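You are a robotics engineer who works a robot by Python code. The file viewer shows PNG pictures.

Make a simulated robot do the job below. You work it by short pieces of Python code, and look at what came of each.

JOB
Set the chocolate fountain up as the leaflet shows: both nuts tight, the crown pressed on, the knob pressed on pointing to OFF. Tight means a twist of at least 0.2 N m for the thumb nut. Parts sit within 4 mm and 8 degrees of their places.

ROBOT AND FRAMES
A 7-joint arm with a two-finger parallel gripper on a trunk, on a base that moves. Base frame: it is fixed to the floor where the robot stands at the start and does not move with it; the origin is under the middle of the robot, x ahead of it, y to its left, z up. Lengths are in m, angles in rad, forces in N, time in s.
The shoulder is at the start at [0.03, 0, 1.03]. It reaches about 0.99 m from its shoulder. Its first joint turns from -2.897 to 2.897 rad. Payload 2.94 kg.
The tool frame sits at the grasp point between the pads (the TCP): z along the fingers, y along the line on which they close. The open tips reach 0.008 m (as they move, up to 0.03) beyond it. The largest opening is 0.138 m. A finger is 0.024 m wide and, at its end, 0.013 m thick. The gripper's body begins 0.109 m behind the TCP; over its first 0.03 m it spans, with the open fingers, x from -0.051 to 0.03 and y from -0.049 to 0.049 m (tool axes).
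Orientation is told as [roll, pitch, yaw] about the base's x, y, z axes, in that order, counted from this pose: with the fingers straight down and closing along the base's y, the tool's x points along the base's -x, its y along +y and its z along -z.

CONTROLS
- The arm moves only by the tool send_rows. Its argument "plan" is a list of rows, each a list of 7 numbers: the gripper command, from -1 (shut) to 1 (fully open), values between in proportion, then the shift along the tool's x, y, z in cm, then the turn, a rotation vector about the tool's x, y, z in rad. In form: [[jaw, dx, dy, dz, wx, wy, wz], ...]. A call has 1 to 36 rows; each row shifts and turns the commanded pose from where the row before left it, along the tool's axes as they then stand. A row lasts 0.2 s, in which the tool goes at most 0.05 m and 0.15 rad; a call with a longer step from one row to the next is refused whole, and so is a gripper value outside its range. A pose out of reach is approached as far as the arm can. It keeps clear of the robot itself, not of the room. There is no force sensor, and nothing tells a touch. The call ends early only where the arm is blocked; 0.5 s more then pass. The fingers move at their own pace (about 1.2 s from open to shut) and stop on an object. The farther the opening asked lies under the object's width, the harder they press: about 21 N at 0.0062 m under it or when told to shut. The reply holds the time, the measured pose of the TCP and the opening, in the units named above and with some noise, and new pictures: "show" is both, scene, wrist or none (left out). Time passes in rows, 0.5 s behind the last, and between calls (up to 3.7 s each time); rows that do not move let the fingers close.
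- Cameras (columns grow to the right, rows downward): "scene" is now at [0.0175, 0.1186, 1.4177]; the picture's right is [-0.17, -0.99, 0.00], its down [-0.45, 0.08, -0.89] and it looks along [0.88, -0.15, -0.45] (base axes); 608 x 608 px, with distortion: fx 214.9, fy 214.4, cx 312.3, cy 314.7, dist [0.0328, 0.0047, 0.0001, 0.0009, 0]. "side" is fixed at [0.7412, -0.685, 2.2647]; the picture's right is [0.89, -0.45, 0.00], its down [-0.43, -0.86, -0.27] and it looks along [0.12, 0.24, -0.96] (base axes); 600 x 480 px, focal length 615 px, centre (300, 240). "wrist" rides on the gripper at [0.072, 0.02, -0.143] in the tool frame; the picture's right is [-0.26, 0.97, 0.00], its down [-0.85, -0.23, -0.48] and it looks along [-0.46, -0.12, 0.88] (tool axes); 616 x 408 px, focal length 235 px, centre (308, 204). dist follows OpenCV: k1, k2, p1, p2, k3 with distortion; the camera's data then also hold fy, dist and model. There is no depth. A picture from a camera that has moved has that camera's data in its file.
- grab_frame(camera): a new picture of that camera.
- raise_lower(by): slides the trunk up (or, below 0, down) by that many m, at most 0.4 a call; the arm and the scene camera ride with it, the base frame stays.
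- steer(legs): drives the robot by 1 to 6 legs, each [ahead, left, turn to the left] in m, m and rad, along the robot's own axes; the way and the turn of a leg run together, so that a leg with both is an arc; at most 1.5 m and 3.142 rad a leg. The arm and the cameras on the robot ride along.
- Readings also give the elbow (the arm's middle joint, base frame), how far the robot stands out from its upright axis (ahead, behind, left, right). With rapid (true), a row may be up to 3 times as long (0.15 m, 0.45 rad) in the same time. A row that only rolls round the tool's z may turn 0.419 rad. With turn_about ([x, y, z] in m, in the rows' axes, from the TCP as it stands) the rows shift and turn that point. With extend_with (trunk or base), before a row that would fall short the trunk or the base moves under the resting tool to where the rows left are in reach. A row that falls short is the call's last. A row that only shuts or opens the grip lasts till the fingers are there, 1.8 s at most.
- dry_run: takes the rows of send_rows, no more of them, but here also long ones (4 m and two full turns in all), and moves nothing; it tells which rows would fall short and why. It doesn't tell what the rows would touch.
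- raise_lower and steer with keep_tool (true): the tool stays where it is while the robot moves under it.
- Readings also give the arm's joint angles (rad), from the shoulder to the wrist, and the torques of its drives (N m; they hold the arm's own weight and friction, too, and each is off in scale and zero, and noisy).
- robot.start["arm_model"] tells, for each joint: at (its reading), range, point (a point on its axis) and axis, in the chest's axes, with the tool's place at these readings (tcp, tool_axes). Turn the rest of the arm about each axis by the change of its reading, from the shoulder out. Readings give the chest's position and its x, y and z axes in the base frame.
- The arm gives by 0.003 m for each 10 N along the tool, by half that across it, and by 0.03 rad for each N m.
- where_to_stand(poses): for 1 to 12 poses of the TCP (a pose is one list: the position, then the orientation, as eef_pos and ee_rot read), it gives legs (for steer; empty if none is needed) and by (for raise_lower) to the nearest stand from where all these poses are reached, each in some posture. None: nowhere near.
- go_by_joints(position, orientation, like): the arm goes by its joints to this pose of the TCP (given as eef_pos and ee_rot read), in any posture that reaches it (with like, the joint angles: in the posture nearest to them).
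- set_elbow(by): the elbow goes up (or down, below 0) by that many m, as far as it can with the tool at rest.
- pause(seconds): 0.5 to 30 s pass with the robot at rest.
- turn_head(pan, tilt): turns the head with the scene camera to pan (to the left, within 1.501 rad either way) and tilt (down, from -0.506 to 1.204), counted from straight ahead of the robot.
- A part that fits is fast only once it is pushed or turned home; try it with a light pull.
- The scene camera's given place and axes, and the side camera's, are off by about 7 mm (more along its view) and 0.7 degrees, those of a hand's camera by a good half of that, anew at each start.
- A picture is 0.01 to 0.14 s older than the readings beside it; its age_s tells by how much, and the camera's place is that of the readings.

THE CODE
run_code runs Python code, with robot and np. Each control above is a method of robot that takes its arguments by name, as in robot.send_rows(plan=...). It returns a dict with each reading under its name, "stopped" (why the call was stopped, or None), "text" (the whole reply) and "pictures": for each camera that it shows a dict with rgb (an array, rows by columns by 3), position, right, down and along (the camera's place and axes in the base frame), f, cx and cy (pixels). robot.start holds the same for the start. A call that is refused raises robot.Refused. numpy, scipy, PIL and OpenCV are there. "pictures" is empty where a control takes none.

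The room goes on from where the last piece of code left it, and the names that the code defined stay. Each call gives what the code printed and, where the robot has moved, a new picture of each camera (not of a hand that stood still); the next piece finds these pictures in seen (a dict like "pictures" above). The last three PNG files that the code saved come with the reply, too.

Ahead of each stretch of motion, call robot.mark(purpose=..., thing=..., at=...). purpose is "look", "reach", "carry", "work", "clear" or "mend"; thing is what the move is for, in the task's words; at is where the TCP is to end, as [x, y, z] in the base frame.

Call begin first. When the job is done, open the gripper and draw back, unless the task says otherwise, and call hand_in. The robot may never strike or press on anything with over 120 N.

Request:
begin()

```text
The code runs in /workdir/runs/start0.
t: 0.0
eef_pos: [0.3838, -0.0928, 1.0695]
ee_rot: [0.001, 0.001, -0.002]
width: 0.1383
joint angles: [0.187, -0.045, -0.068, 1.855, -0.003, 1.333, -0.255]
joint torques: [-0.06, -7.05, 0.16, -7.42, -0.16, 0.3, 0.05]
elbow: [0.0466, -0.0033, 1.3933]
trunk travel left (down, up): [-0.25, 0.204]
robot x, y, heading: [-0.0036, 0.0035, 0.003]
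stands out: [0.435, 0.283, 0.283, 0.283]
chest position: [0.0002, 0.0005, 1.0307]
chest axes: [[1.0, 0.0, 0.0], [0.0, 1.0, 0.0], [0.0, 0.0, 1.0]]
head pan, tilt: [-0.168, 0.469]
at 0 s; pictures: scene, wrist, side
```

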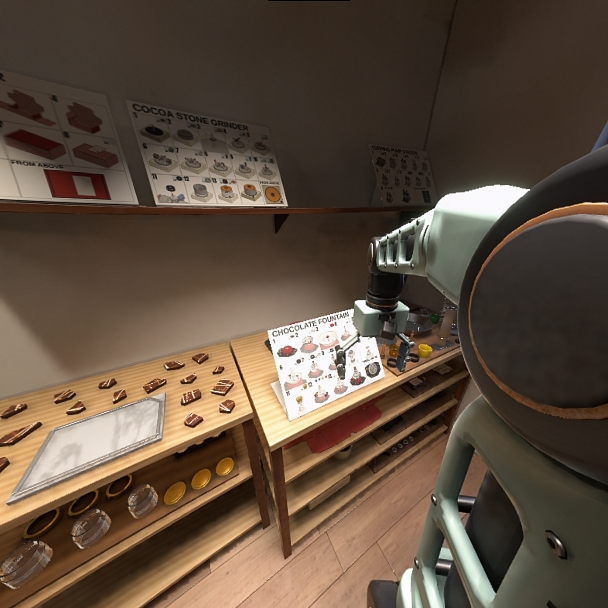

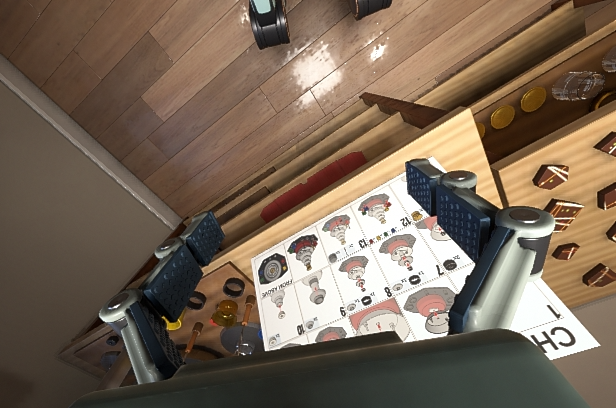

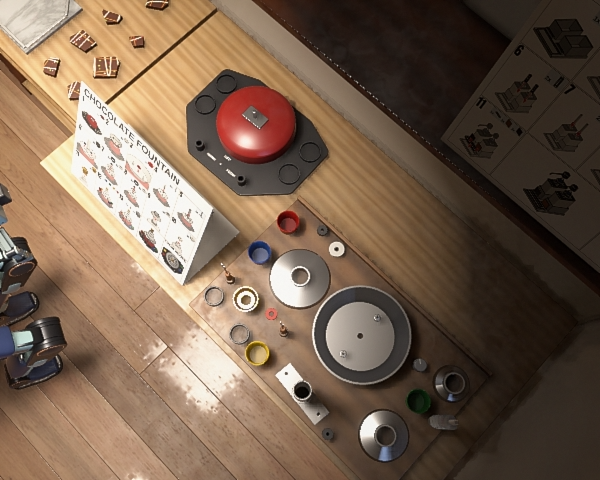

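```python
import numpy as np, cv2, json
from PIL import Image
print(robot.start.keys())
print(robot.start['arm_model'])
print(robot.start['text'])
P=robot.start['pictures']
for k,v in P.items():
    print(k,{a:(b if a!='rgb' else b.shape) for a,b in v.items()})
def crop(pic,box,s,name):
    rgb=pic['rgb'] if isinstance(pic,dict) else pic
    im=Image.fromarray(np.asarray(rgb).astype(np.uint8)).crop(box)
    im=im.resize((int(im.width*s),int(im.height*s)),Image.LANCZOS); im.save(name); return im
crop(P['scene'],(255,295,405,430),7,'a.png')
crop(P['side'],(170,180,500,480),3.5,'b.png')
crop(P['side'],(50,50,350,300),4,'c.png')
```

```text
dict_keys(['stopped', 'text', 't', 'eef_pos', 'ee_rot', 'width', 'joint angles', 'joint torques', 'elbow', 'trunk travel left (down, up)', 'robot x, y, heading', 'stands out', 'chest position', 'chest axes', 'head pan, tilt', 'pictures', 'arm_model'])
{'at': [0.18692, -0.04608, -0.06789, 1.85459, -0.00332, 1.33291, -0.25395], 'range': [[-2.86234, 2.86234], [-1.46608, 2.05949], [-2.56563, 2.56563], [0.03491, 2.56563], [-2.86234, 2.86234], [-2.00713, 2.00713], [-3.00197, 3.00197]], 'point': [[0.03, 0.0, -0.14], [0.03, 0.0, 0.0], [0.0251, 0.0009, 0.1079], [0.0468, -0.0055, 0.3612], [0.1599, -0.035, 0.368], [0.3838, -0.0931, 0.3119], [0.3838, -0.0931, 0.2419]], 'axis': [[0.0, 0.0, -1.0], [0.1858, 0.9826, 0.0], [-0.0452, 0.0086, 0.9989], [0.252, 0.9677, 0.0031], [0.9407, -0.2442, -0.2357], [0.2512, 0.9679, -0.0002], [0.0, -0.0002, -1.0]], 'slides': [False, False, False, False, False, False, False], 'tcp': [0.3838, -0.0932, 0.0399], 'tool_axes': [[-1.0, 0.0, 0.0], [0.0, 1.0, -0.0002], [0.0, -0.0002, -1.0]]}
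t: 0.0
eef_pos: [0.3838, -0.0928, 1.0695]
ee_rot: [0.001, 0.001, -0.002]
width: 0.1383
joint angles: [0.187, -0.045, -0.068, 1.855, -0.003, 1.333, -0.255]
joint torques: [-0.06, -7.05, 0.16, -7.42, -0.16, 0.3, 0.05]
elbow: [0.0466, -0.0033, 1.3933]
trunk travel left (down, up): [-0.25, 0.204]
robot x, y, heading: [-0.0036, 0.0035, 0.003]
stands out: [0.435, 0.283, 0.283, 0.283]
chest position: [0.0002, 0.0005, 1.0307]
chest axes: [[1.0, 0.0, 0.0], [0.0, 1.0, 0.0], [0.0, 0.0, 1.0]]
head pan, tilt: [-0.168, 0.469]
scene {'position': array([0.0175, 0.1186, 1.4177]), 'right': array([-0.1661, -0.9861,  0.    ]), 'down': array([-0.4463,  0.0752, -0.8917]), 'along': array([ 0.8793, -0.1481, -0.4526]), 'f': 214.9, 'cx': 312.3, 'cy': 314.7, 'fy': 214.4, 'dist': array([0.0328, 0.0047, 0.0001, 0.0009, 0.    ]), 'model': 'radial', 'age_s': 0.091, 'rgb': (608, 608, 3)}
wrist {'position': array([ 0.3121, -0.073 ,  1.2136]), 'right': array([ 2.609e-01,  9.654e-01, -3.000e-04]), 'down': array([ 0.8494, -0.2294,  0.4752]), 'along': array([ 0.4587, -0.1242, -0.8799]), 'f': 235.0, 'cx': 308.0, 'cy': 204.0, 'age_s': 0.089, 'rgb': (408, 616, 3)}
side {'position': array([ 0.7412, -0.685 ,  2.2647]), 'right': array([ 0.8932, -0.4496,  0.    ]), 'down': array([-0.4331, -0.8603, -0.2689]), 'along': array([ 0.1209,  0.2402, -0.9632]), 'f': 615.1, 'cx': 300.0, 'cy': 240.0, 'age_s': 0.098, 'rgb': (480, 600, 3)}
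at 0 s; pictures: a.png, b.png, c.png
```

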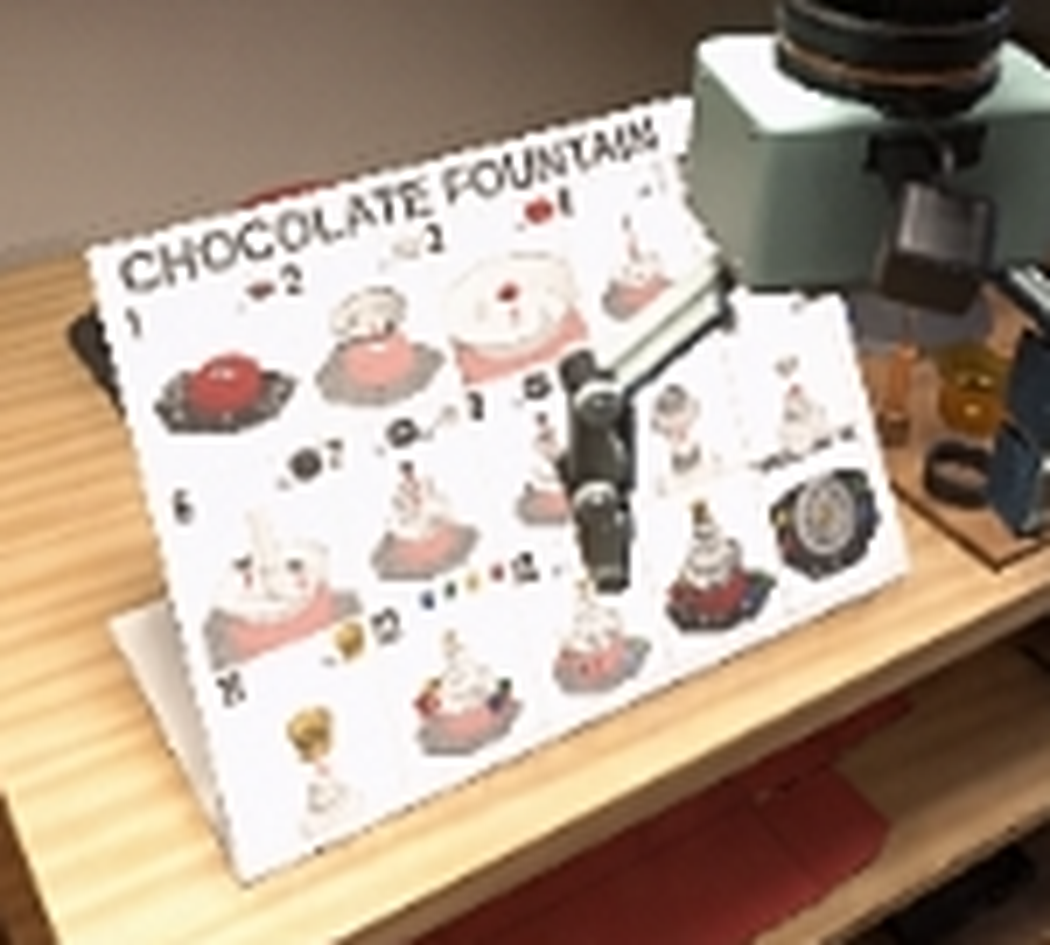

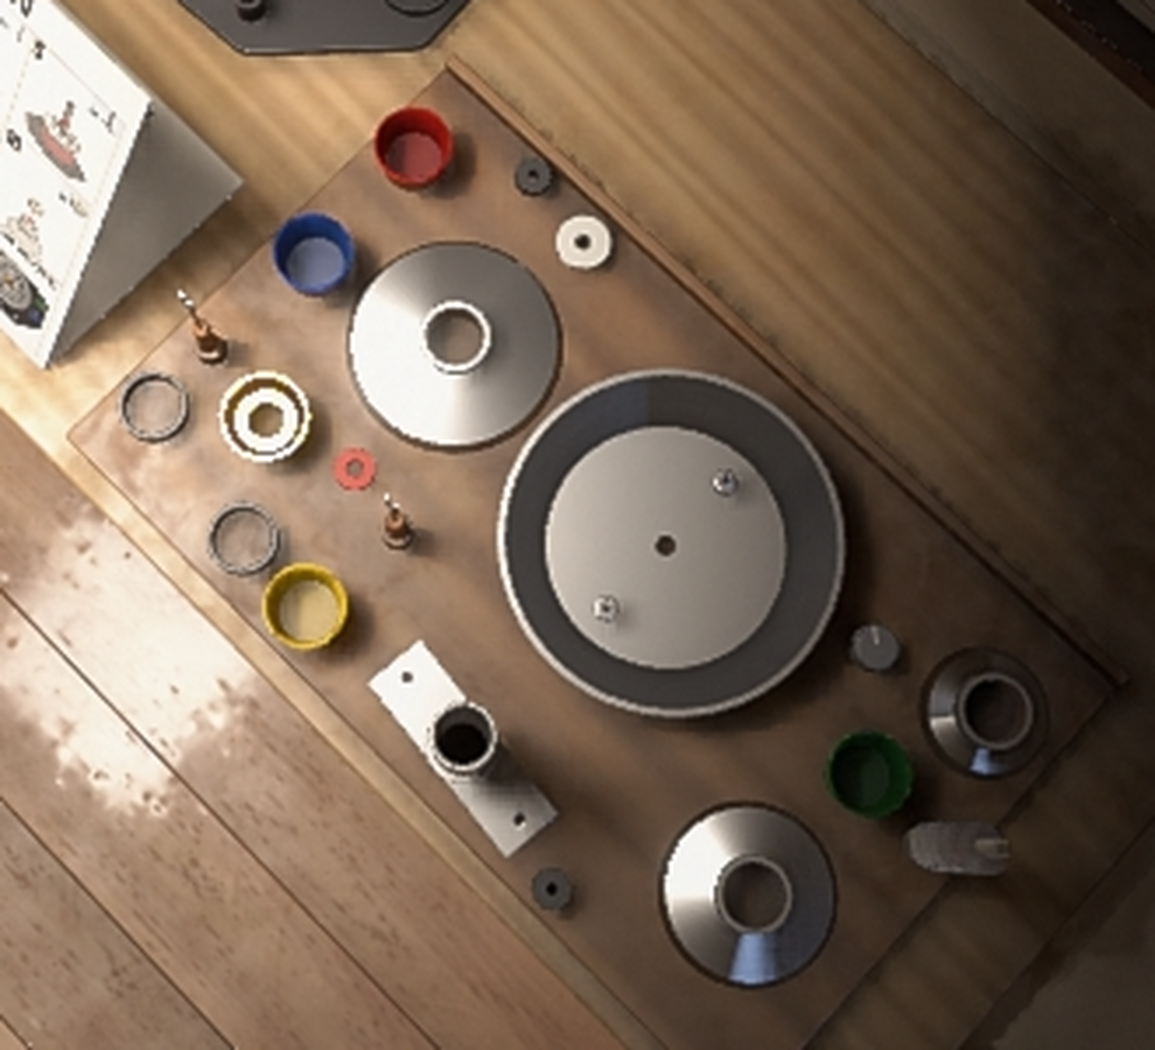

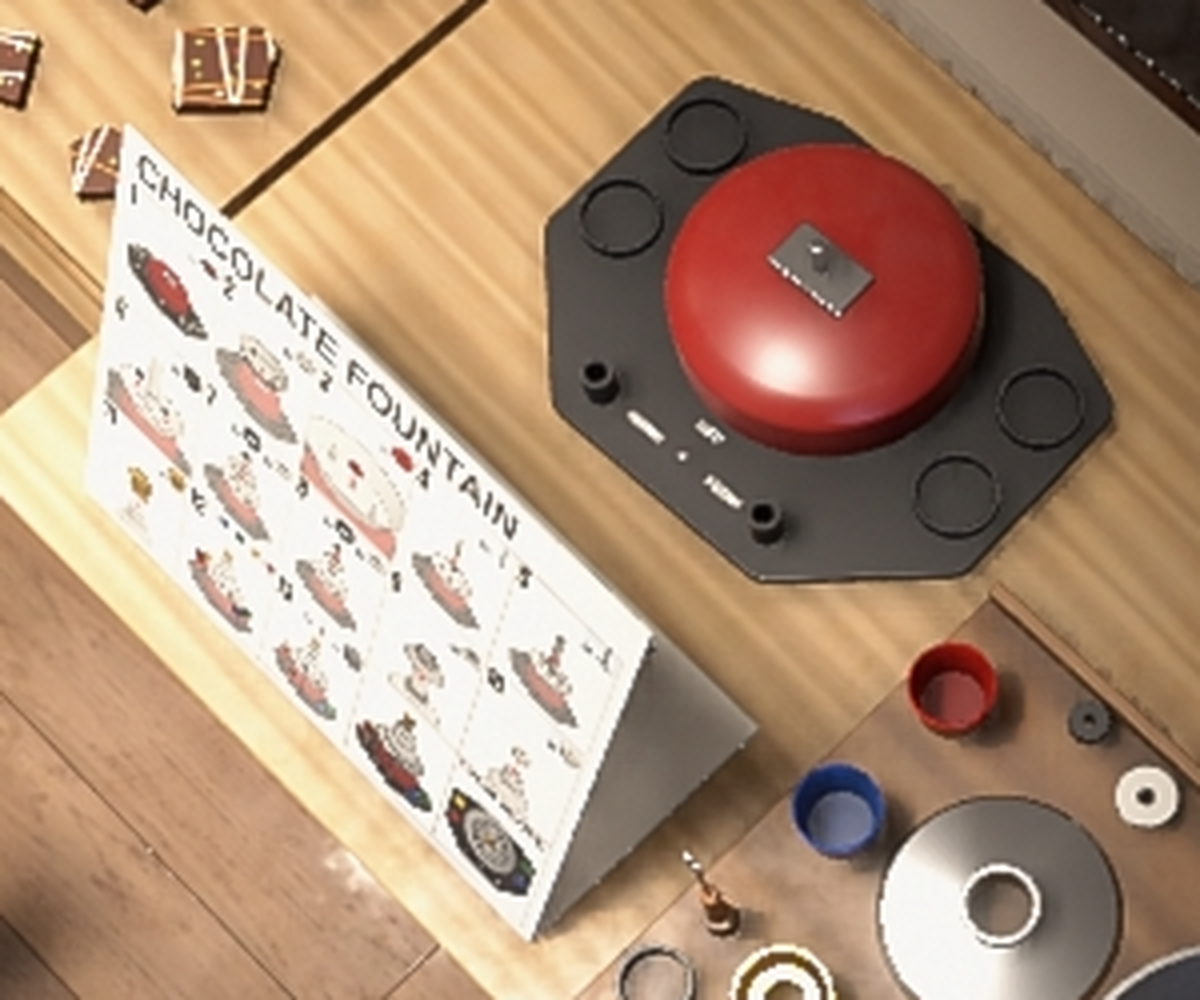

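```python
from scipy.spatial.transform import Rotation as Rot
from scipy.optimize import least_squares
np.set_printoptions(precision=4,suppress=True,linewidth=160)
def ray(c,uv):
    u,v=uv
    if 'dist' in c and c.get('dist') is not None:
        K=np.array([[c['f'],0,c['cx']],[0,c.get('fy',c['f']),c['cy']],[0,0,1]])
        x,y=cv2.undistortPoints(np.array([[[u,v]]],float),K,np.array(c['dist'],float))[0,0]
    else:
        x,y=(u-c['cx'])/c['f'],(v-c['cy'])/c['f']
    d=np.array(c['right'])*x+np.array(c['down'])*y+np.array(c['along'])
    return np.array(c['position']),d/np.linalg.norm(d)
def proj(c,p):
    p=np.atleast_2d(p)-np.array(c['position'])
    x=p@np.array(c['right']);y=p@np.array(c['down']);z=p@np.array(c['along'])
    x=x/z;y=y/z
    if 'dist' in c and c.get('dist') is not None:
        k1,k2,p1,p2,k3=c['dist'];r2=x*x+y*y
        s=1+k1*r2+k2*r2**2+k3*r2**3
        x,y=x*s+2*p1*x*y+p2*(r2+2*x*x),y*s+p1*(r2+2*y*y)+2*p2*x*y
    return np.c_[c['cx']+c['f']*x,c['cy']+c.get('fy',c['f'])*y].squeeze()
def onz(c,uv,z):
    o,d=ray(c,uv);return o+d*(z-o[2])/d[2]
def tri(*obs):
    A=np.zeros((3,3));b=np.zeros(3)
    for c,uv in obs:
        o,d=ray(c,uv);M=np.eye(3)-np.outer(d,d);A+=M;b+=M@o
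    p=np.linalg.solve(A,b)
    return p,[np.round(proj(c,p)-np.array(uv),1).tolist() for c,uv in obs]
S0,W0,D0=P['scene'],P['wrist'],P['side']
print('TL',tri((S0,(267.5,330)),(D0,(82,81)),(W0,(600,345))))
print('BL',tri((S0,(289.8,421.3)),(D0,(71.5,173)),(W0,(431,156))))
print('BR',tri((S0,(384.5,377.5)),(D0,(183.2,284.7)),(W0,(251,258))))
print('table corner',tri((S0,(270,450)),(D0,(40,163)),(W0,(469,107))))
crop(W0,(150,80,616,408),2.6,'a.png')
```

```text
TL (array([0.6289, 0.158 , 1.0623]), [[1.2, -0.7], [-0.8, -2.3], [-4.4, -5.3]])
BL (array([0.4875, 0.1082, 0.7972]), [[1.4, -0.1], [0.5, -2.5], [-0.7, -2.1]])
BR (array([ 0.6253, -0.2885,  0.7969]), [[2.1, -0.7], [0.9, -2.0], [1.8, -2.6]])
table corner (array([0.4207, 0.1754, 0.7835]), [[0.0, -1.4], [0.4, -1.4], [-2.3, -3.0]])
at 0 s; pictures: a.png
```

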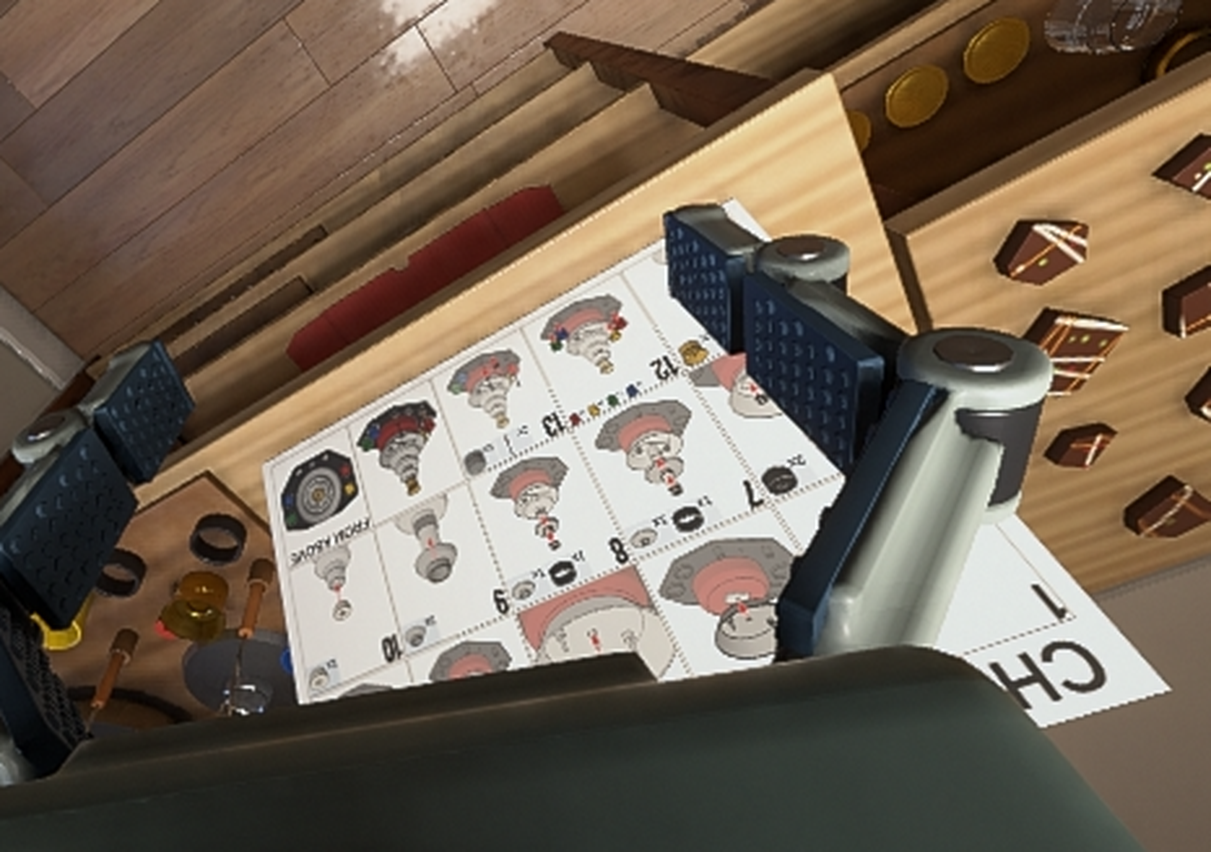

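```python
th=np.arctan2(0.138,0.397)
U=np.array([np.cos(th),np.sin(th),0]);V=np.array([-np.sin(th),np.cos(th),0]);Z=np.array([0,0,1.])
def tuv(p): return np.array([p@U,p@V,p[2]])
def sb(x,y): return (170+x/3.5-.5,180+y/3.5-.5)
def sc(x,y): return (50+x/4-.5,50+y/4-.5)
items={'red':(sb(413,147),.83),'blue':(sb(314,254),.83),'yellow':(sb(305,605),.83),'green':(sb(869,773),.83),'nut1':(sb(534,176),.81),'white':(sb(584,241),.81),'tierL':(sb(457,336),.83),'tierM':(sb(754,894),.83),'tierS':(sb(995,711),.83),'bowl':(sb(665,545),.80),'knob':(sb(875,648),.82),'auger':(sb(930,848),.80),'nut2':(sb(552,888),.81),'tower':(sb(463,748),.80),'ring1':(sb(154,406),.81),'ring2':(sb(243,538),.81),'crown':(sb(265,417),.82),'seal':(sb(354,468),.80),'fork1':(sb(211,352),.8),'fork2':(sb(397,538),.8),'base':(sc(820,268),.87),'shaft':(sc(682,456),.81),'hold1':(sc(600,388),.80),'hold2':(sc(767,528),.8),'c1':(sc(705,135),.8),'c2':(sc(620,217),.8),'c3':(sc(1040,407),.8),'c4':(sc(957,496),.8),
'tray0':(sb(68,438),.79),'tray1':(sb(447,65),.79),'tray2':(sb(1125,682),.79),'tabcorner':((40,163),.79),'tabedge':((272,413),.79),'tabback':((400,165),.79)}
for k,(uv,z) in items.items():
    p=onz(D0,uv,z);print(k,p,tuv(p))
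BL=np.array([0.4875,0.1082,0.797]);BR=np.array([0.6253,-0.2885,0.797]);TL=np.array([0.6289,0.158,1.0623])
print(tuv(BL),tuv(BR),tuv(TL))
def rect(c,O,ex,ey,w,h,res):
    xs=np.arange(0,w,res);ys=np.arange(0,h,res)
    X,Y=np.meshgrid(xs,ys)
    pts=O+X[...,None]*ex+Y[...,None]*ey
    uv=proj(c,pts.reshape(-1,3)).reshape(X.shape+(2,)).astype(np.float32)
    return cv2.remap(np.asarray(c['rgb']).astype(np.uint8),uv[...,0],uv[...,1],cv2.INTER_CUBIC)
ex=(BR-BL)/np.linalg.norm(BR-BL);ey=(BL-TL)/np.linalg.norm(BL-TL)
Image.fromarray(rect(W0,TL-0.01*ex-0.01*ey,ex,ey,.44,.33,.00035)).save('a.png')
Image.fromarray(rect(D0,TL-0.01*ex-0.01*ey,ex,ey,.44,.33,.00035)).save('b.png')
```

```text
red [ 0.9151 -0.2716  0.83  ] [ 0.7752 -0.557   0.83  ]
blue [ 0.82 -0.31  0.83] [ 0.6727 -0.5621  0.83  ]
yellow [ 0.7112 -0.5224  0.83  ] [ 0.5003 -0.7269  0.83  ]
green [ 0.9898 -0.7824  0.83  ] [ 0.678 -1.064  0.83 ]
nut1 [ 0.9842 -0.3233  0.81  ] [ 0.8235 -0.6286  0.81  ]
white [ 0.9937 -0.3812  0.81  ] [ 0.8134 -0.6863  0.81  ]
tierL [ 0.8819 -0.4058  0.83  ] [ 0.6998 -0.6728  0.83  ]
tierM [ 0.8876 -0.8143  0.83  ] [ 0.571  -1.0606  0.83  ]
tierS [ 1.0822 -0.7853  0.83  ] [ 0.7644 -1.0971  0.83  ]
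bowl [ 0.9457 -0.5924  0.8   ] [ 0.6987 -0.87    0.8   ]
knob [ 1.0346 -0.7155  0.82  ] [ 0.7423 -1.0155  0.82  ]
auger [ 1.0071 -0.8436  0.8   ] [ 0.6742 -1.1275  0.8   ]
nut2 [ 0.775  -0.7543  0.81  ] [ 0.4844 -0.967   0.81  ]
tower [ 0.7634 -0.65    0.8   ] [ 0.5077 -0.8646  0.8   ]
ring1 [ 0.6767 -0.3524  0.81  ] [ 0.5235 -0.555   0.81  ]
ring2 [ 0.6928 -0.4612  0.81  ] [ 0.503  -0.6631  0.81  ]
crown [ 0.7413 -0.3954  0.82  ] [ 0.5704 -0.6169  0.82  ]
seal [ 0.7805 -0.4506  0.8   ] [ 0.5893 -0.6819  0.8   ]
fork1 [ 0.7273 -0.3333  0.8   ] [ 0.5776 -0.5537  0.8   ]
fork2 [ 0.7857 -0.5066  0.8   ] [ 0.5758 -0.7364  0.8   ]
base [ 0.9587 -0.0006  0.87  ] [ 0.9054 -0.3153  0.87  ]
shaft [ 0.8329 -0.0503  0.81  ] [ 0.7702 -0.321   0.81  ]
hold1 [0.806  0.0208 0.8   ] [ 0.7681 -0.245   0.8   ]
hold2 [ 0.8611 -0.1149  0.8   ] [ 0.7757 -0.3913  0.8   ]
c1 [0.9433 0.156  0.8   ] [ 0.9422 -0.1624  0.8   ]
c2 [0.8679 0.1264 0.8   ] [ 0.8613 -0.1656  0.8   ]
c3 [ 1.0536 -0.1187  0.8   ] [ 0.9562 -0.4581  0.8   ]
c4 [ 0.9786 -0.1496  0.8   ] [ 0.8752 -0.4626  0.8   ]
tray0 [ 0.6134 -0.3414  0.79  ] [ 0.4673 -0.5239  0.79  ]
tray1 [ 0.9697 -0.2154  0.79  ] [ 0.8452 -0.5218  0.79  ]
tray2 [ 1.1792 -0.8109  0.79  ] [ 0.8476 -1.1532  0.79  ]
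tabcorner [0.42   0.1684 0.79  ] [0.4521 0.0212 0.79  ]
tabedge [ 0.6822 -0.6585  0.79  ] [ 0.4282 -0.8459  0.79  ]
tabback [ 1.2467 -0.2539  0.79  ] [ 1.0942 -0.6491  0.79  ]
[ 0.496  -0.0579  0.797 ] [ 0.4959 -0.4778  0.797 ] [ 0.6459 -0.0572  1.0623]
at 0 s; pictures: a.png, b.png
```

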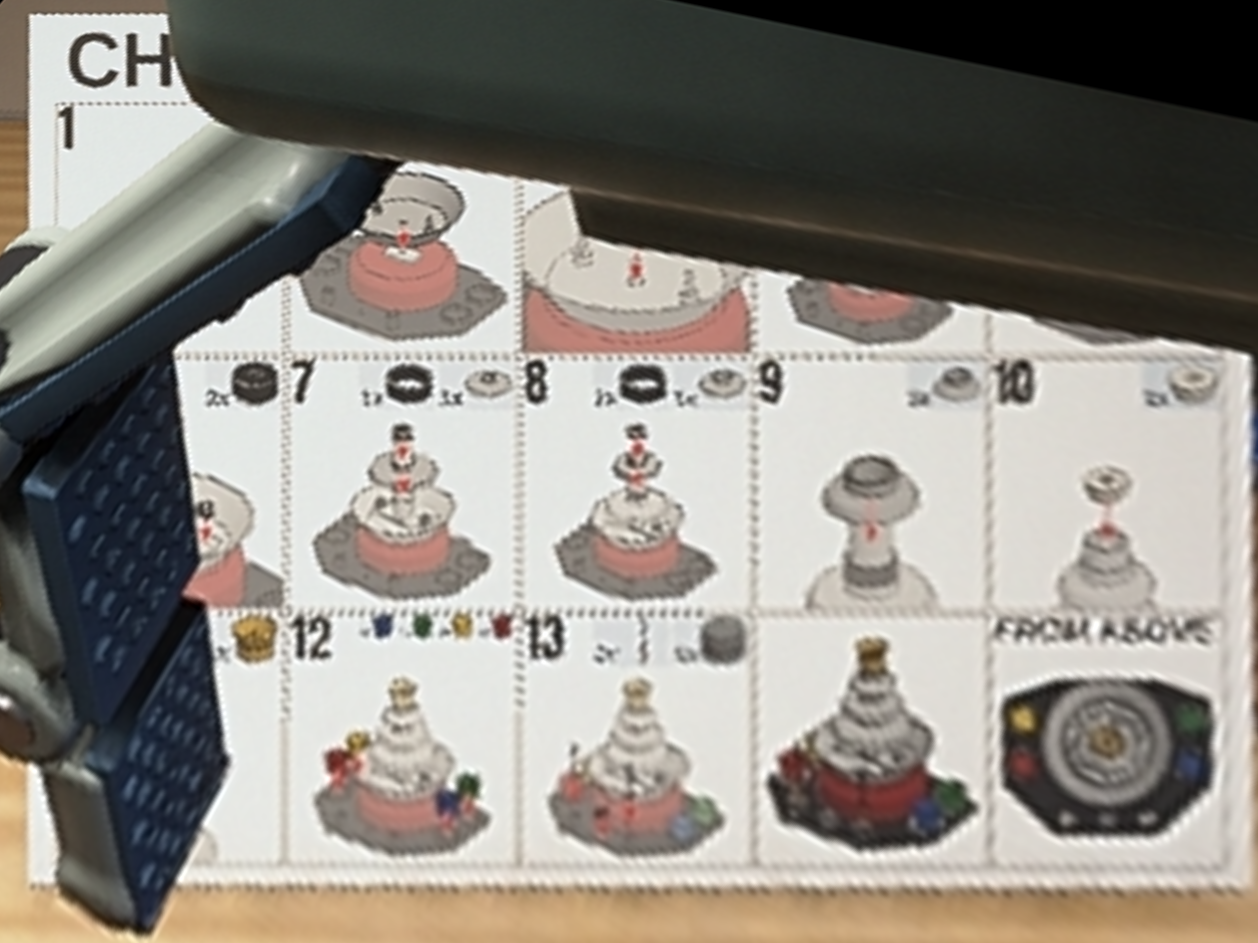

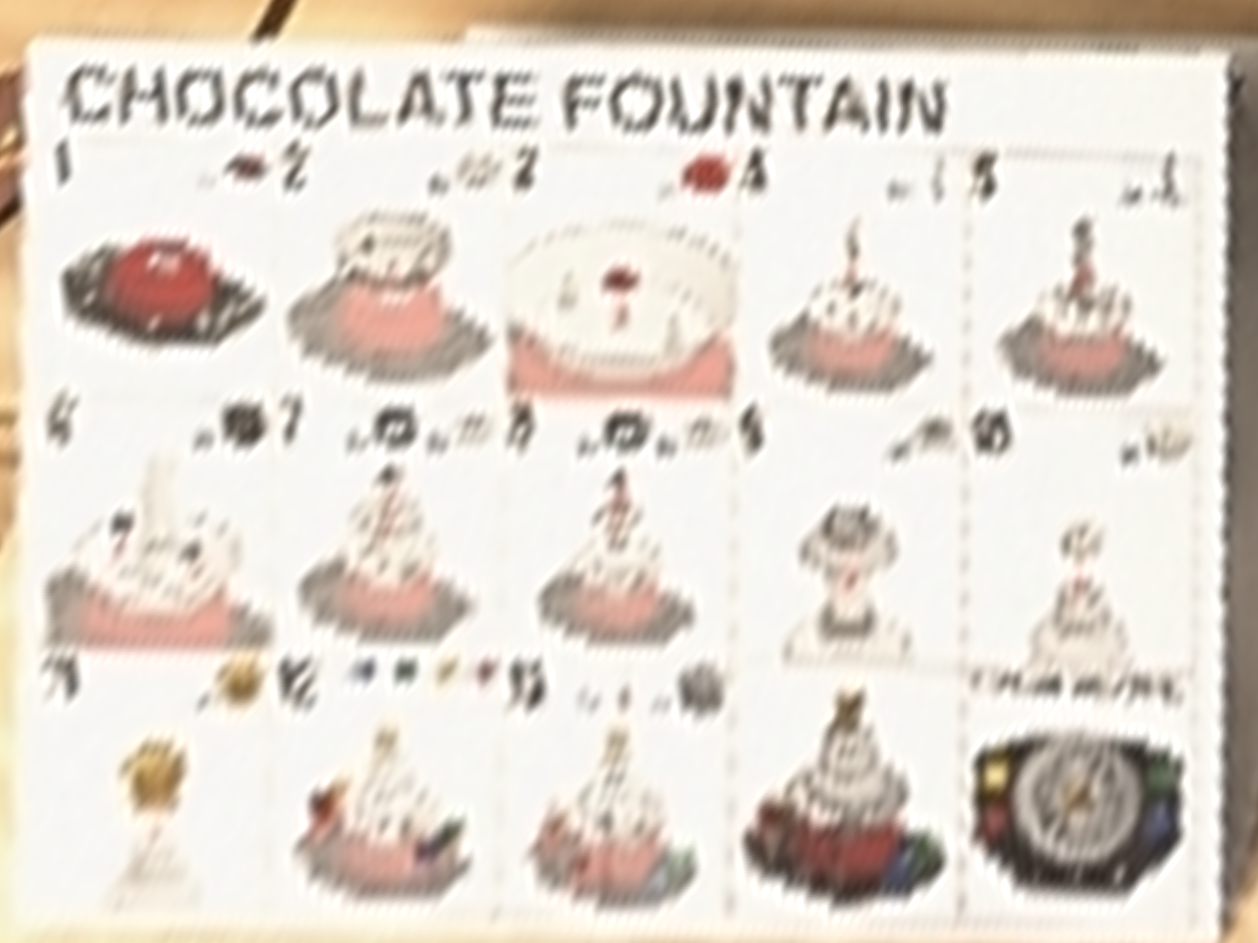

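```python
AM=robot.start['arm_model']
qa=np.array(AM['at']);QR=np.array(AM['range']);AP=np.array(AM['point']);AX=np.array(AM['axis']);AX/=np.linalg.norm(AX,axis=1)[:,None]
TCP0=np.array(AM['tcp']);TA0=np.array(AM['tool_axes']).T
R0=np.diag([-1.,1,-1])
def rpy2R(r): return Rot.from_euler('xyz',r).as_matrix()@R0
def R2rpy(R): return Rot.from_matrix(R@R0).as_euler('xyz')
def rv(a,t):
    K=np.array([[0,-a[2],a[1]],[a[2],0,-a[0]],[-a[1],a[0],0]]);return np.eye(3)+np.sin(t)*K+(1-np.cos(t))*K@K
def fk(q,cp=np.zeros(3),cR=np.eye(3)):
    R=cR.copy();t=np.array(cp,float);pts=[];axs=[]
    for i in range(7):
        pts.append(R@AP[i]+t);axs.append(R@AX[i])
        Ri=rv(AX[i],q[i]-qa[i]);t=t+R@(AP[i]-Ri@AP[i]);R=R@Ri
    return R@TCP0+t,R@TA0,np.array(pts),np.array(axs)
print(fk(np.zeros(7)))
for uv in [(268,48),(372,18)]: print(onz(W0,uv,0.02))
for uv in [(38,308),(62,372),(64,335),(36,262)]: print(onz(D0,uv,0.02),onz(D0,uv,0.25))
print('prop',tuv(onz(D0,sc(755,728),.79)))
def tp(u,v,z): return u*U+v*V+z*Z
def ori(az,tilt=0,flip=False):
    # az relative to table inward direction, tilt = fingers lean outward along az
    R=rv(Z,th+az)@rv(np.array([0,1.,0]),-tilt)@R0
    return R@np.diag([-1.,-1,1]) if flip else R
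print(robot.where_to_stand(poses=[list(tp(.905,-.315,.92))+list(R2rpy(ori(0)))])['text'])
print(robot.where_to_stand(poses=[list(tp(.905,-.315,.92))+list(R2rpy(ori(0.4,.5))),list(tp(.76,-1.1,.82))+list(R2rpy(ori(-.6,.5)))])['text'])
crop(D0,(0,170,130,400),4,'a.png');crop(S0,(340,280,480,400),7,'b.png')
```

```text
(array([0.0301, 0.    , 0.982 ]), array([[ 1.    ,  0.0001,  0.    ],
       [-0.0001,  1.    ,  0.0001],
       [-0.    , -0.0001,  1.    ]]), array([[ 0.03  ,  0.    , -0.14  ],
       [ 0.03  ,  0.    ,  0.    ],
       [ 0.03  , -0.    ,  0.108 ],
       [ 0.0642,  0.    ,  0.36  ],
       [ 0.0301,  0.    ,  0.472 ],
       [ 0.0301,  0.    ,  0.71  ],
       [ 0.0301,  0.0001,  0.78  ]]), array([[ 0.    ,  0.    , -1.    ],
       [-0.    ,  1.    ,  0.    ],
       [ 0.0001,  0.0001,  1.    ],
       [ 0.    ,  1.    , -0.    ],
       [ 0.0001,  0.    ,  1.    ],
       [ 0.0001,  1.    , -0.    ],
       [ 0.    ,  0.0001,  1.    ]]))
[ 0.1627 -0.209   0.02  ]
[0.1767 0.2313 0.02  ]
[0.0462 0.0759 0.02  ] [ 0.1174 -0.002   0.25  ]
[ 0.0428 -0.1803  0.02  ] [ 0.1143 -0.232   0.25  ]
[ 0.0962 -0.0598  0.02  ] [ 0.1623 -0.1239  0.25  ]
[0.0999 0.2435 0.02  ] [0.1656 0.1484 0.25  ]
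prop [ 0.6792 -0.4777  0.79  ]
legs: None
by: None
legs: None
by: None
at 0 s; pictures: scene, wrist, side, a.png, b.png
```

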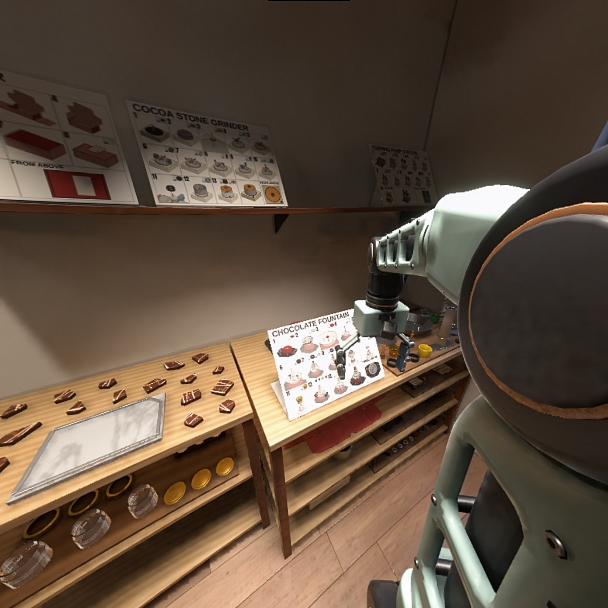

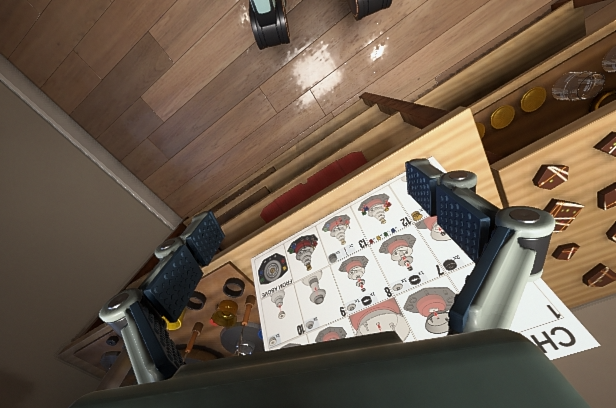

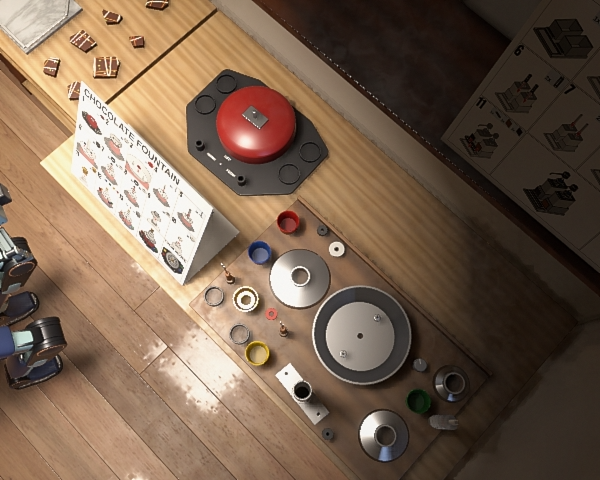

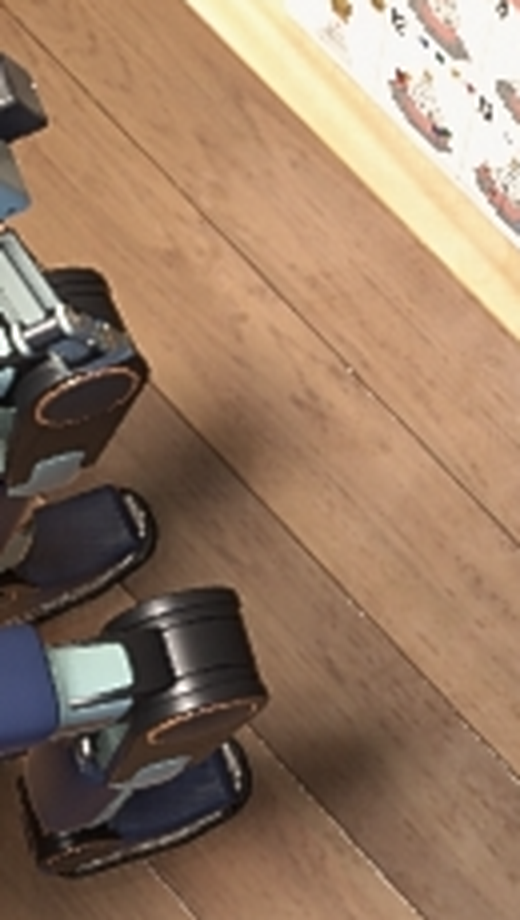

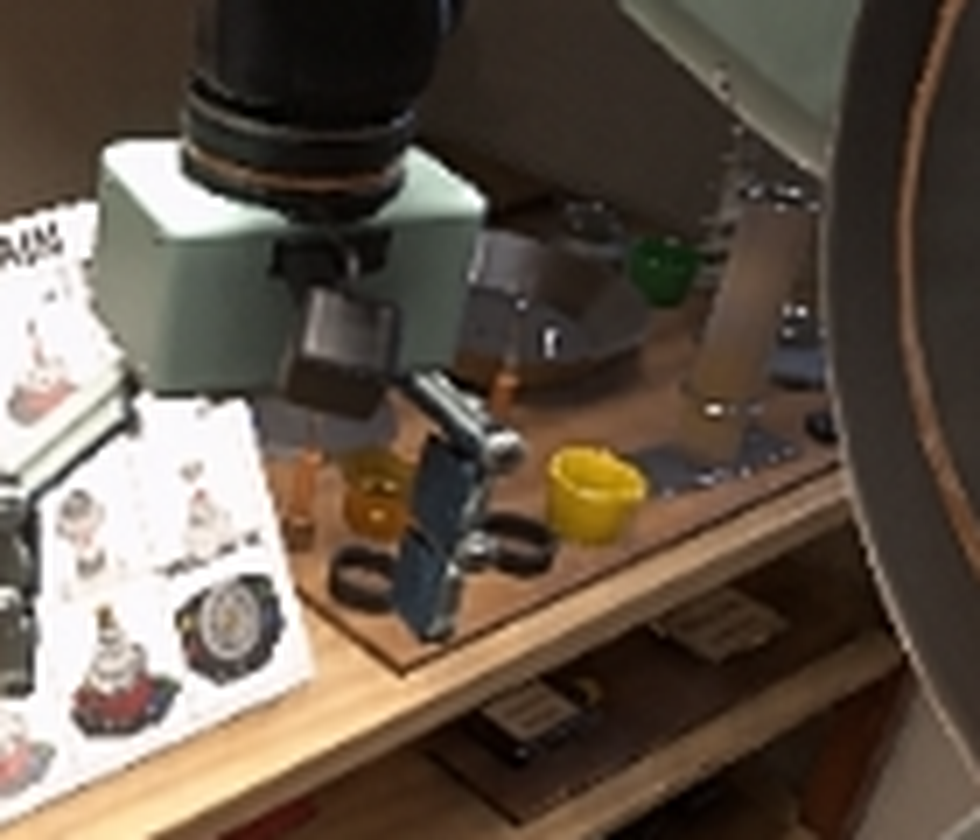

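```python
def pose6(p,R): return [float(x) for x in p]+[float(x) for x in R2rpy(R)]
def wts(*ps):
    r=robot.where_to_stand(poses=[pose6(*p) for p in ps]);return r['text'].replace('\n',' | ')
for u in [.6,.7,.75,.8,.85,.9]:
    print(u,wts((tp(u,-.315,.92),ori(0))))
for t in [.2,.4,.6,.8]:
    print('t',t,wts((tp(.905,-.315,.92),ori(0,t))),'|||',wts((tp(.905,-.315,.92),ori(.5,t))),'|||',wts((tp(.905,-.315,.92),ori(.5,t,True))))
print(wts((tp(.76,-1.1,.82),ori(0))))
print(wts((tp(.6,-.7,.82),ori(0))))
```

```text
0.6 legs: [[0.15, 0.0, 0.0]] | by: 0.0
0.7 legs: [[0.225, -0.15, 0.0]] | by: 0.0
0.75 legs: [[0.225, -0.15, 0.0]] | by: 0.1
0.8 legs: [[0.225, -0.15, 0.0]] | by: 0.1
0.85 legs: [[0.225, -0.15, 0.0]] | by: 0.1
0.9 legs: None | by: None
t 0.2 legs: [[0.225, -0.15, 0.0]] | by: 0.1 ||| legs: [[0.225, -0.15, 0.0]] | by: 0.2 ||| legs: [[0.225, -0.15, 0.0]] | by: 0.2
t 0.4 legs: [[0.225, -0.15, 0.0]] | by: 0.1 ||| legs: [[0.225, -0.15, 0.0]] | by: 0.1 ||| legs: [[0.225, -0.15, 0.0]] | by: 0.1
t 0.6 legs: [[0.225, -0.15, 0.0]] | by: 0.1 ||| legs: [[0.225, -0.15, 0.0]] | by: 0.1 ||| legs: [[0.225, -0.15, 0.0]] | by: 0.1
t 0.8 legs: [[0.225, -0.15, 0.0]] | by: 0.0 ||| legs: [[0.225, -0.15, 0.0]] | by: 0.0 ||| legs: [[0.225, -0.15, 0.0]] | by: 0.0
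legs: [[0.375, -0.75, 0.0]] | by: 0.1
legs: [[0.225, -0.3, 0.0]] | by: 0.0
at 0 s; pictures: scene, wrist, side
```

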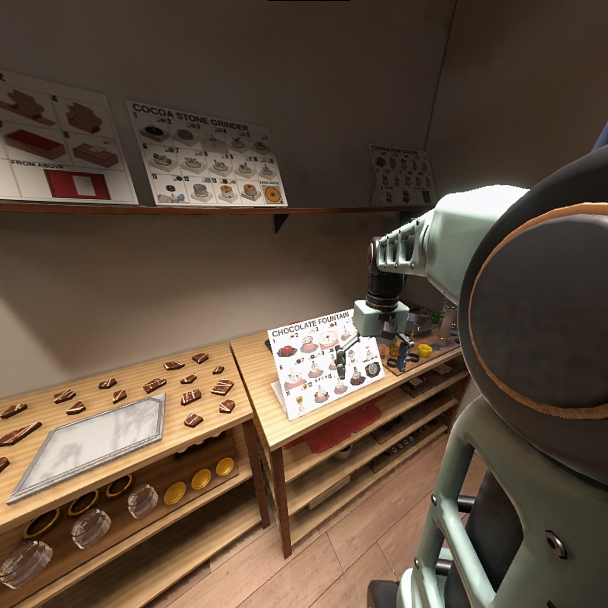

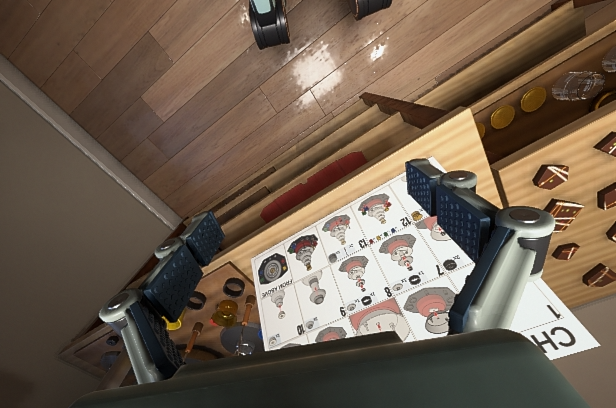

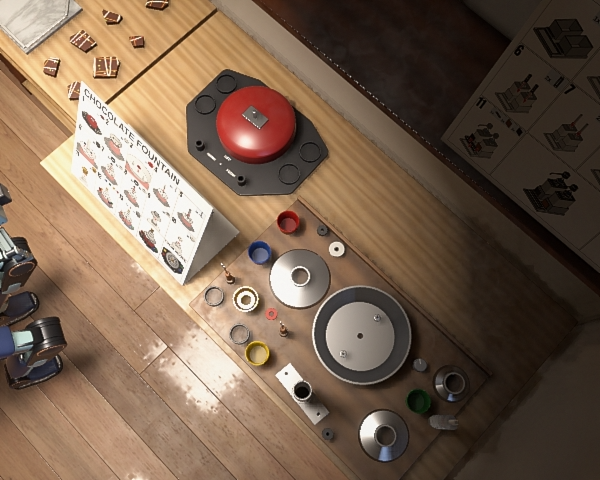

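```python
r=robot.grab_frame(camera='wrist');print(r.keys());print(r['text'])
for i in range(4):
    r=robot.grab_frame(camera='wrist');c=r['pictures']['wrist'];print(r.get('eef_pos'),r.get('ee_rot'),c['position'],c['along'],c['right'])
for uv in [(285,0),(440,133)]:
    for z in (1.38,1.42): print('shelf',tuv(onz(D0,uv,z)))
for uv in [(0,212),(200,213),(420,210)]:
    o,d=ray(S0,uv);
    for u in (.95,1.0,1.05): print(uv,tuv(o+d*(u-o@U)/(d@U)),end='')
    print()
print('tower top',tri((S0,(340+775/7,280+193/7)),(D0,sb(463,738))), 'tower foot',tri((S0,(340+712/7,280+455/7)),(D0,sb(463,748))))
print('yellow',tri((S0,(340+596/7-.5,280+472/7-.5)),(D0,sb(305,605))))
print('traycorner',tri((S0,(340+403/7-.5,280+668/7-.5)),(D0,sb(68,438)),(W0,(150+208/2.6-.5,80+471/2.6-.5))))
crop(D0,(250,0,600,250),3,'a.png')
```

```text
dict_keys(['stopped', 'text', 'taken', 'pictures'])
taken
None None [ 0.3121 -0.073   1.2136] [ 0.4587 -0.1242 -0.8799] [ 0.2609  0.9654 -0.0003]
None None [ 0.3121 -0.073   1.2136] [ 0.4587 -0.1242 -0.8799] [ 0.2609  0.9654 -0.0003]
None None [ 0.3121 -0.073   1.2136] [ 0.4587 -0.1242 -0.8799] [ 0.2609  0.9654 -0.0003]
None None [ 0.3121 -0.073   1.2136] [ 0.4587 -0.1242 -0.8799] [ 0.2609  0.9654 -0.0003]
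shelf [ 0.9348 -0.4098  1.38  ]
shelf [ 0.9141 -0.4315  1.42  ]
shelf [ 0.9307 -0.7548  1.38  ]
shelf [ 0.9101 -0.761   1.42  ]
(0, 212) [0.95   0.4711 1.3855](0, 212) [1.     0.4915 1.3837](0, 212) [1.05   0.5119 1.3819]
(200, 213) [0.95   0.0483 1.391 ](200, 213) [1.     0.045  1.3895](200, 213) [1.05   0.0418 1.3881]
(420, 210) [ 0.95   -1.0664  1.3879](420, 210) [ 1.     -1.1319  1.3862](420, 210) [ 1.05   -1.1975  1.3845]
tower top (array([ 0.7717, -0.6412,  1.0076]), [[3.4, 0.8], [2.0, -6.2]]) tower foot (array([ 0.7679, -0.6458,  0.8113]), [[1.6, 0.5], [0.9, -2.8]])
yellow (array([ 0.7182, -0.5174,  0.8477]), [[2.4, 0.8], [1.3, -4.1]])
traycorner (array([ 0.6194, -0.3391,  0.8029]), [[2.3, 0.4], [1.0, -2.9], [1.0, -0.9]])
at 0 s; pictures: a.png
```

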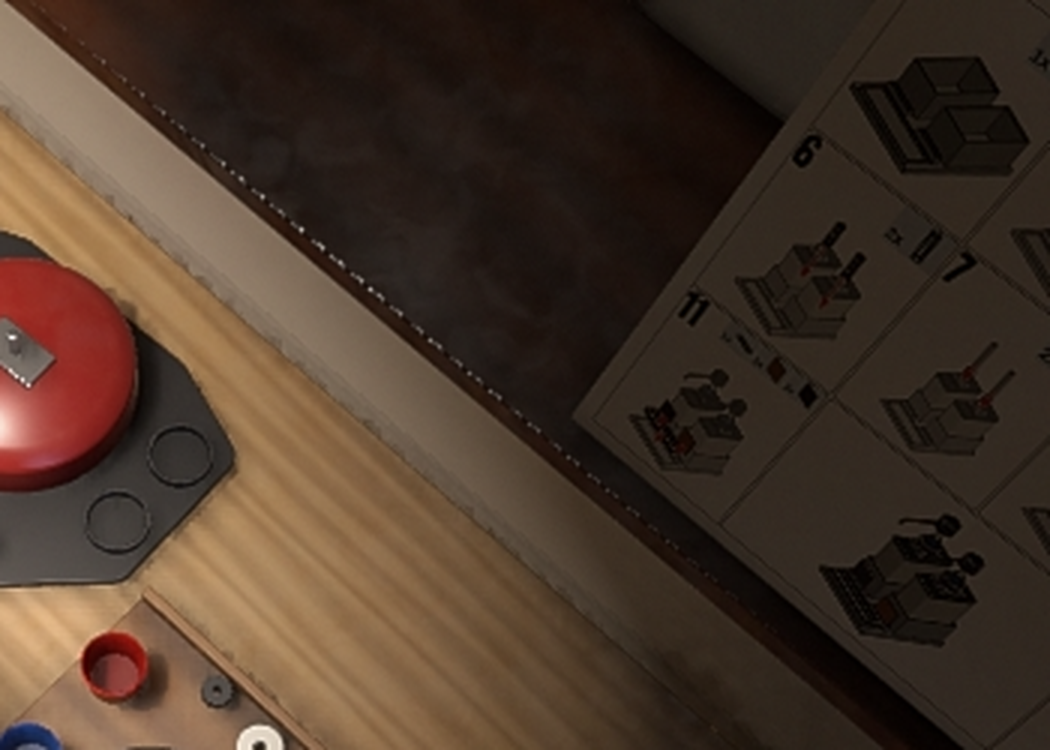

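```python
import pickle
CT=np.array([0.0717,0.0202,-0.1433])
CRm=TA0.T@np.c_[W0['right'],W0['down'],W0['along']]
u_,s_,v_=np.linalg.svd(CRm);CRm=u_@v_
def orth(R):
    u_,s_,v_=np.linalg.svd(R);return u_@v_
def toolof(c):
    R=orth(np.c_[c['right'],c['down'],c['along']])@CRm.T
    return np.array(c['position'])-R@CT,R
def camat(p,R):
    M=R@CRm;return dict(position=p+R@CT,right=M[:,0],down=M[:,1],along=M[:,2],f=235.,cx=308.,cy=204.)
class St: pass
st=St();st.p,st.R=toolof(W0);st.j=1.;st.last=robot.start;st.log=[]
def rows_for(wps,vmax=.04,wmax=.12,p=None,R=None,j=None):
    # wps: list of (p,R,jaw[,vmax]); None keeps the value
    p=st.p.copy() if p is None else p;R=st.R.copy() if R is None else R;j=st.j if j is None else j
    rows=[];poses=[]
    for w in wps:
        p1=p if w[0] is None else np.array(w[0],float);R1=R if w[1] is None else w[1];j1=j if len(w)<3 or w[2] is None else w[2]
        vm=w[3] if len(w)>3 else vmax
        rvv=Rot.from_matrix(R.T@R1).as_rotvec()
        wm=wmax
        if np.linalg.norm(rvv[:2])<1e-6 and np.linalg.norm(p1-p)<1e-6: wm=max(wmax,.3)
        n=max(1,int(np.ceil(max(np.linalg.norm(p1-p)/vm,np.linalg.norm(rvv)/wm)-1e-6)))
        pa,Ra=p.copy(),R.copy()
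        for k in range(1,n+1):
            pk=pa+(p1-pa)*k/n;Rk=Ra@Rot.from_rotvec(rvv*k/n).as_matrix()
            rows.append([float(j1)]+[float(x) for x in R.T@(pk-p)*100]+[float(x) for x in rvv/n])
            p,R=pk,Rk;poses.append((p,R,j1))
        j=j1
    return rows,poses
def snap(cam='wrist',n=1):
    cs=[robot.grab_frame(camera=cam)['pictures'][cam] for i in range(n)]
    c=dict(cs[-1]);c['rgb']=np.mean([x['rgb'] for x in cs],0).round().astype(np.uint8) if n>1 else np.asarray(c['rgb'])
    return c
def meas():
    return toolof(snap())
def report(r):
    p,R=meas()
    print('t',r['t'],'tcp(uvz)',tuv(p),'err mm',np.round((tuv(p)-tuv(st.p))*1e3,1),'rot err',np.round(Rot.from_matrix(st.R.T@R).as_rotvec(),3),'w',r['width'],'stopped',r['stopped'])
    print('  q',r['joint angles'],'tau',r['joint torques'],'elbow',tuv(np.array(r['elbow'])),'chest',tuv(np.array(r['chest position'])))
def send(rows,poses,quiet=False,**kw):
    for i in range(0,len(rows),36):
        r=robot.send_rows(plan=rows[i:i+36],**kw);st.last=r
        st.p,st.R,st.j=poses[min(i+35,len(rows)-1)]
        if r['stopped']:
            print('STOPPED',r['text']);report(r);st.p,st.R=meas();raise RuntimeError('stopped')
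    if not quiet: report(r)
    return r
def move(wps,quiet=False,**kw):
    rows,poses=rows_for(wps,**kw);return send(rows,poses,quiet)
def dry(wps,**kw):
    rows,poses=rows_for(wps,vmax=kw.get('vmax',.05),wmax=kw.get('wmax',.15));return robot.dry_run(plan=rows[:36])['text'],len(rows)
def mark(purpose,thing,at): robot.mark(purpose=purpose,thing=thing,at=[float(x) for x in at])
PICS={}
def keep(name,cam='wrist',n=4):
    c=snap(cam,n);c['width']=st.last['width'];PICS[name]=c;return c
# reading pose
nrm=np.cross(ex,-ey);nrm/=np.linalg.norm(nrm);print(tuv(nrm))
aim=(BL+BR)/2-ey*.175
def look_R(along,right):
    along=along/np.linalg.norm(along);right=right-along*(right@along);right/=np.linalg.norm(right)
    return np.c_[right,np.cross(along,right),along]@CRm.T
Rb=look_R(-nrm,-ex);pb=aim+nrm*.215-Rb@CT
print(tuv(pb),R2rpy(Rb),'tips to plane',[((pb+Rb@np.array([0,s*.08,.01]))-BL)@nrm for s in(-1,1)])
print(proj(camat(pb,Rb),np.array([BL,BR,TL,TL+BR-BL])))
print(dry([(pb,Rb,1)]))
mark('look','leaflet',pb)
move([(pb,Rb,1)])
c=keep('leafB')
Image.fromarray(rect(c,TL-0.01*ex-0.01*ey,ex,ey,.44,.33,.0003)).save('a.png')
```

```text
[-0.8706  0.0002  0.492 ]
[ 0.5342 -0.2683  0.9735] [-0.1625 -0.5397  0.6433] tips to plane [np.float64(0.034795010290186314), np.float64(0.0546414095778075)]
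[[537.104   12.7214]
 [ 78.0866  12.7214]
 [537.8087 345.7935]
 [ 78.7913 345.7935]]
('every row is in reach', 6)
t 1.9 tcp(uvz) [ 0.5321 -0.2689  0.9732] err mm [-2.1 -0.6 -0.2] rot err [ 0.002 -0.001 -0.   ] w 0.1383 stopped None
  q [0.325, 0.278, 0.042, 1.873, 0.559, 0.595, -1.29] tau [0.32, -12.14, 0.28, -8.1, 0.13, -0.18, 0.04] elbow [ 0.1303 -0.0887  1.3703] chest [0.0002 0.0005 1.0307]
at 2 s; pictures: scene, wrist, side, a.png
```

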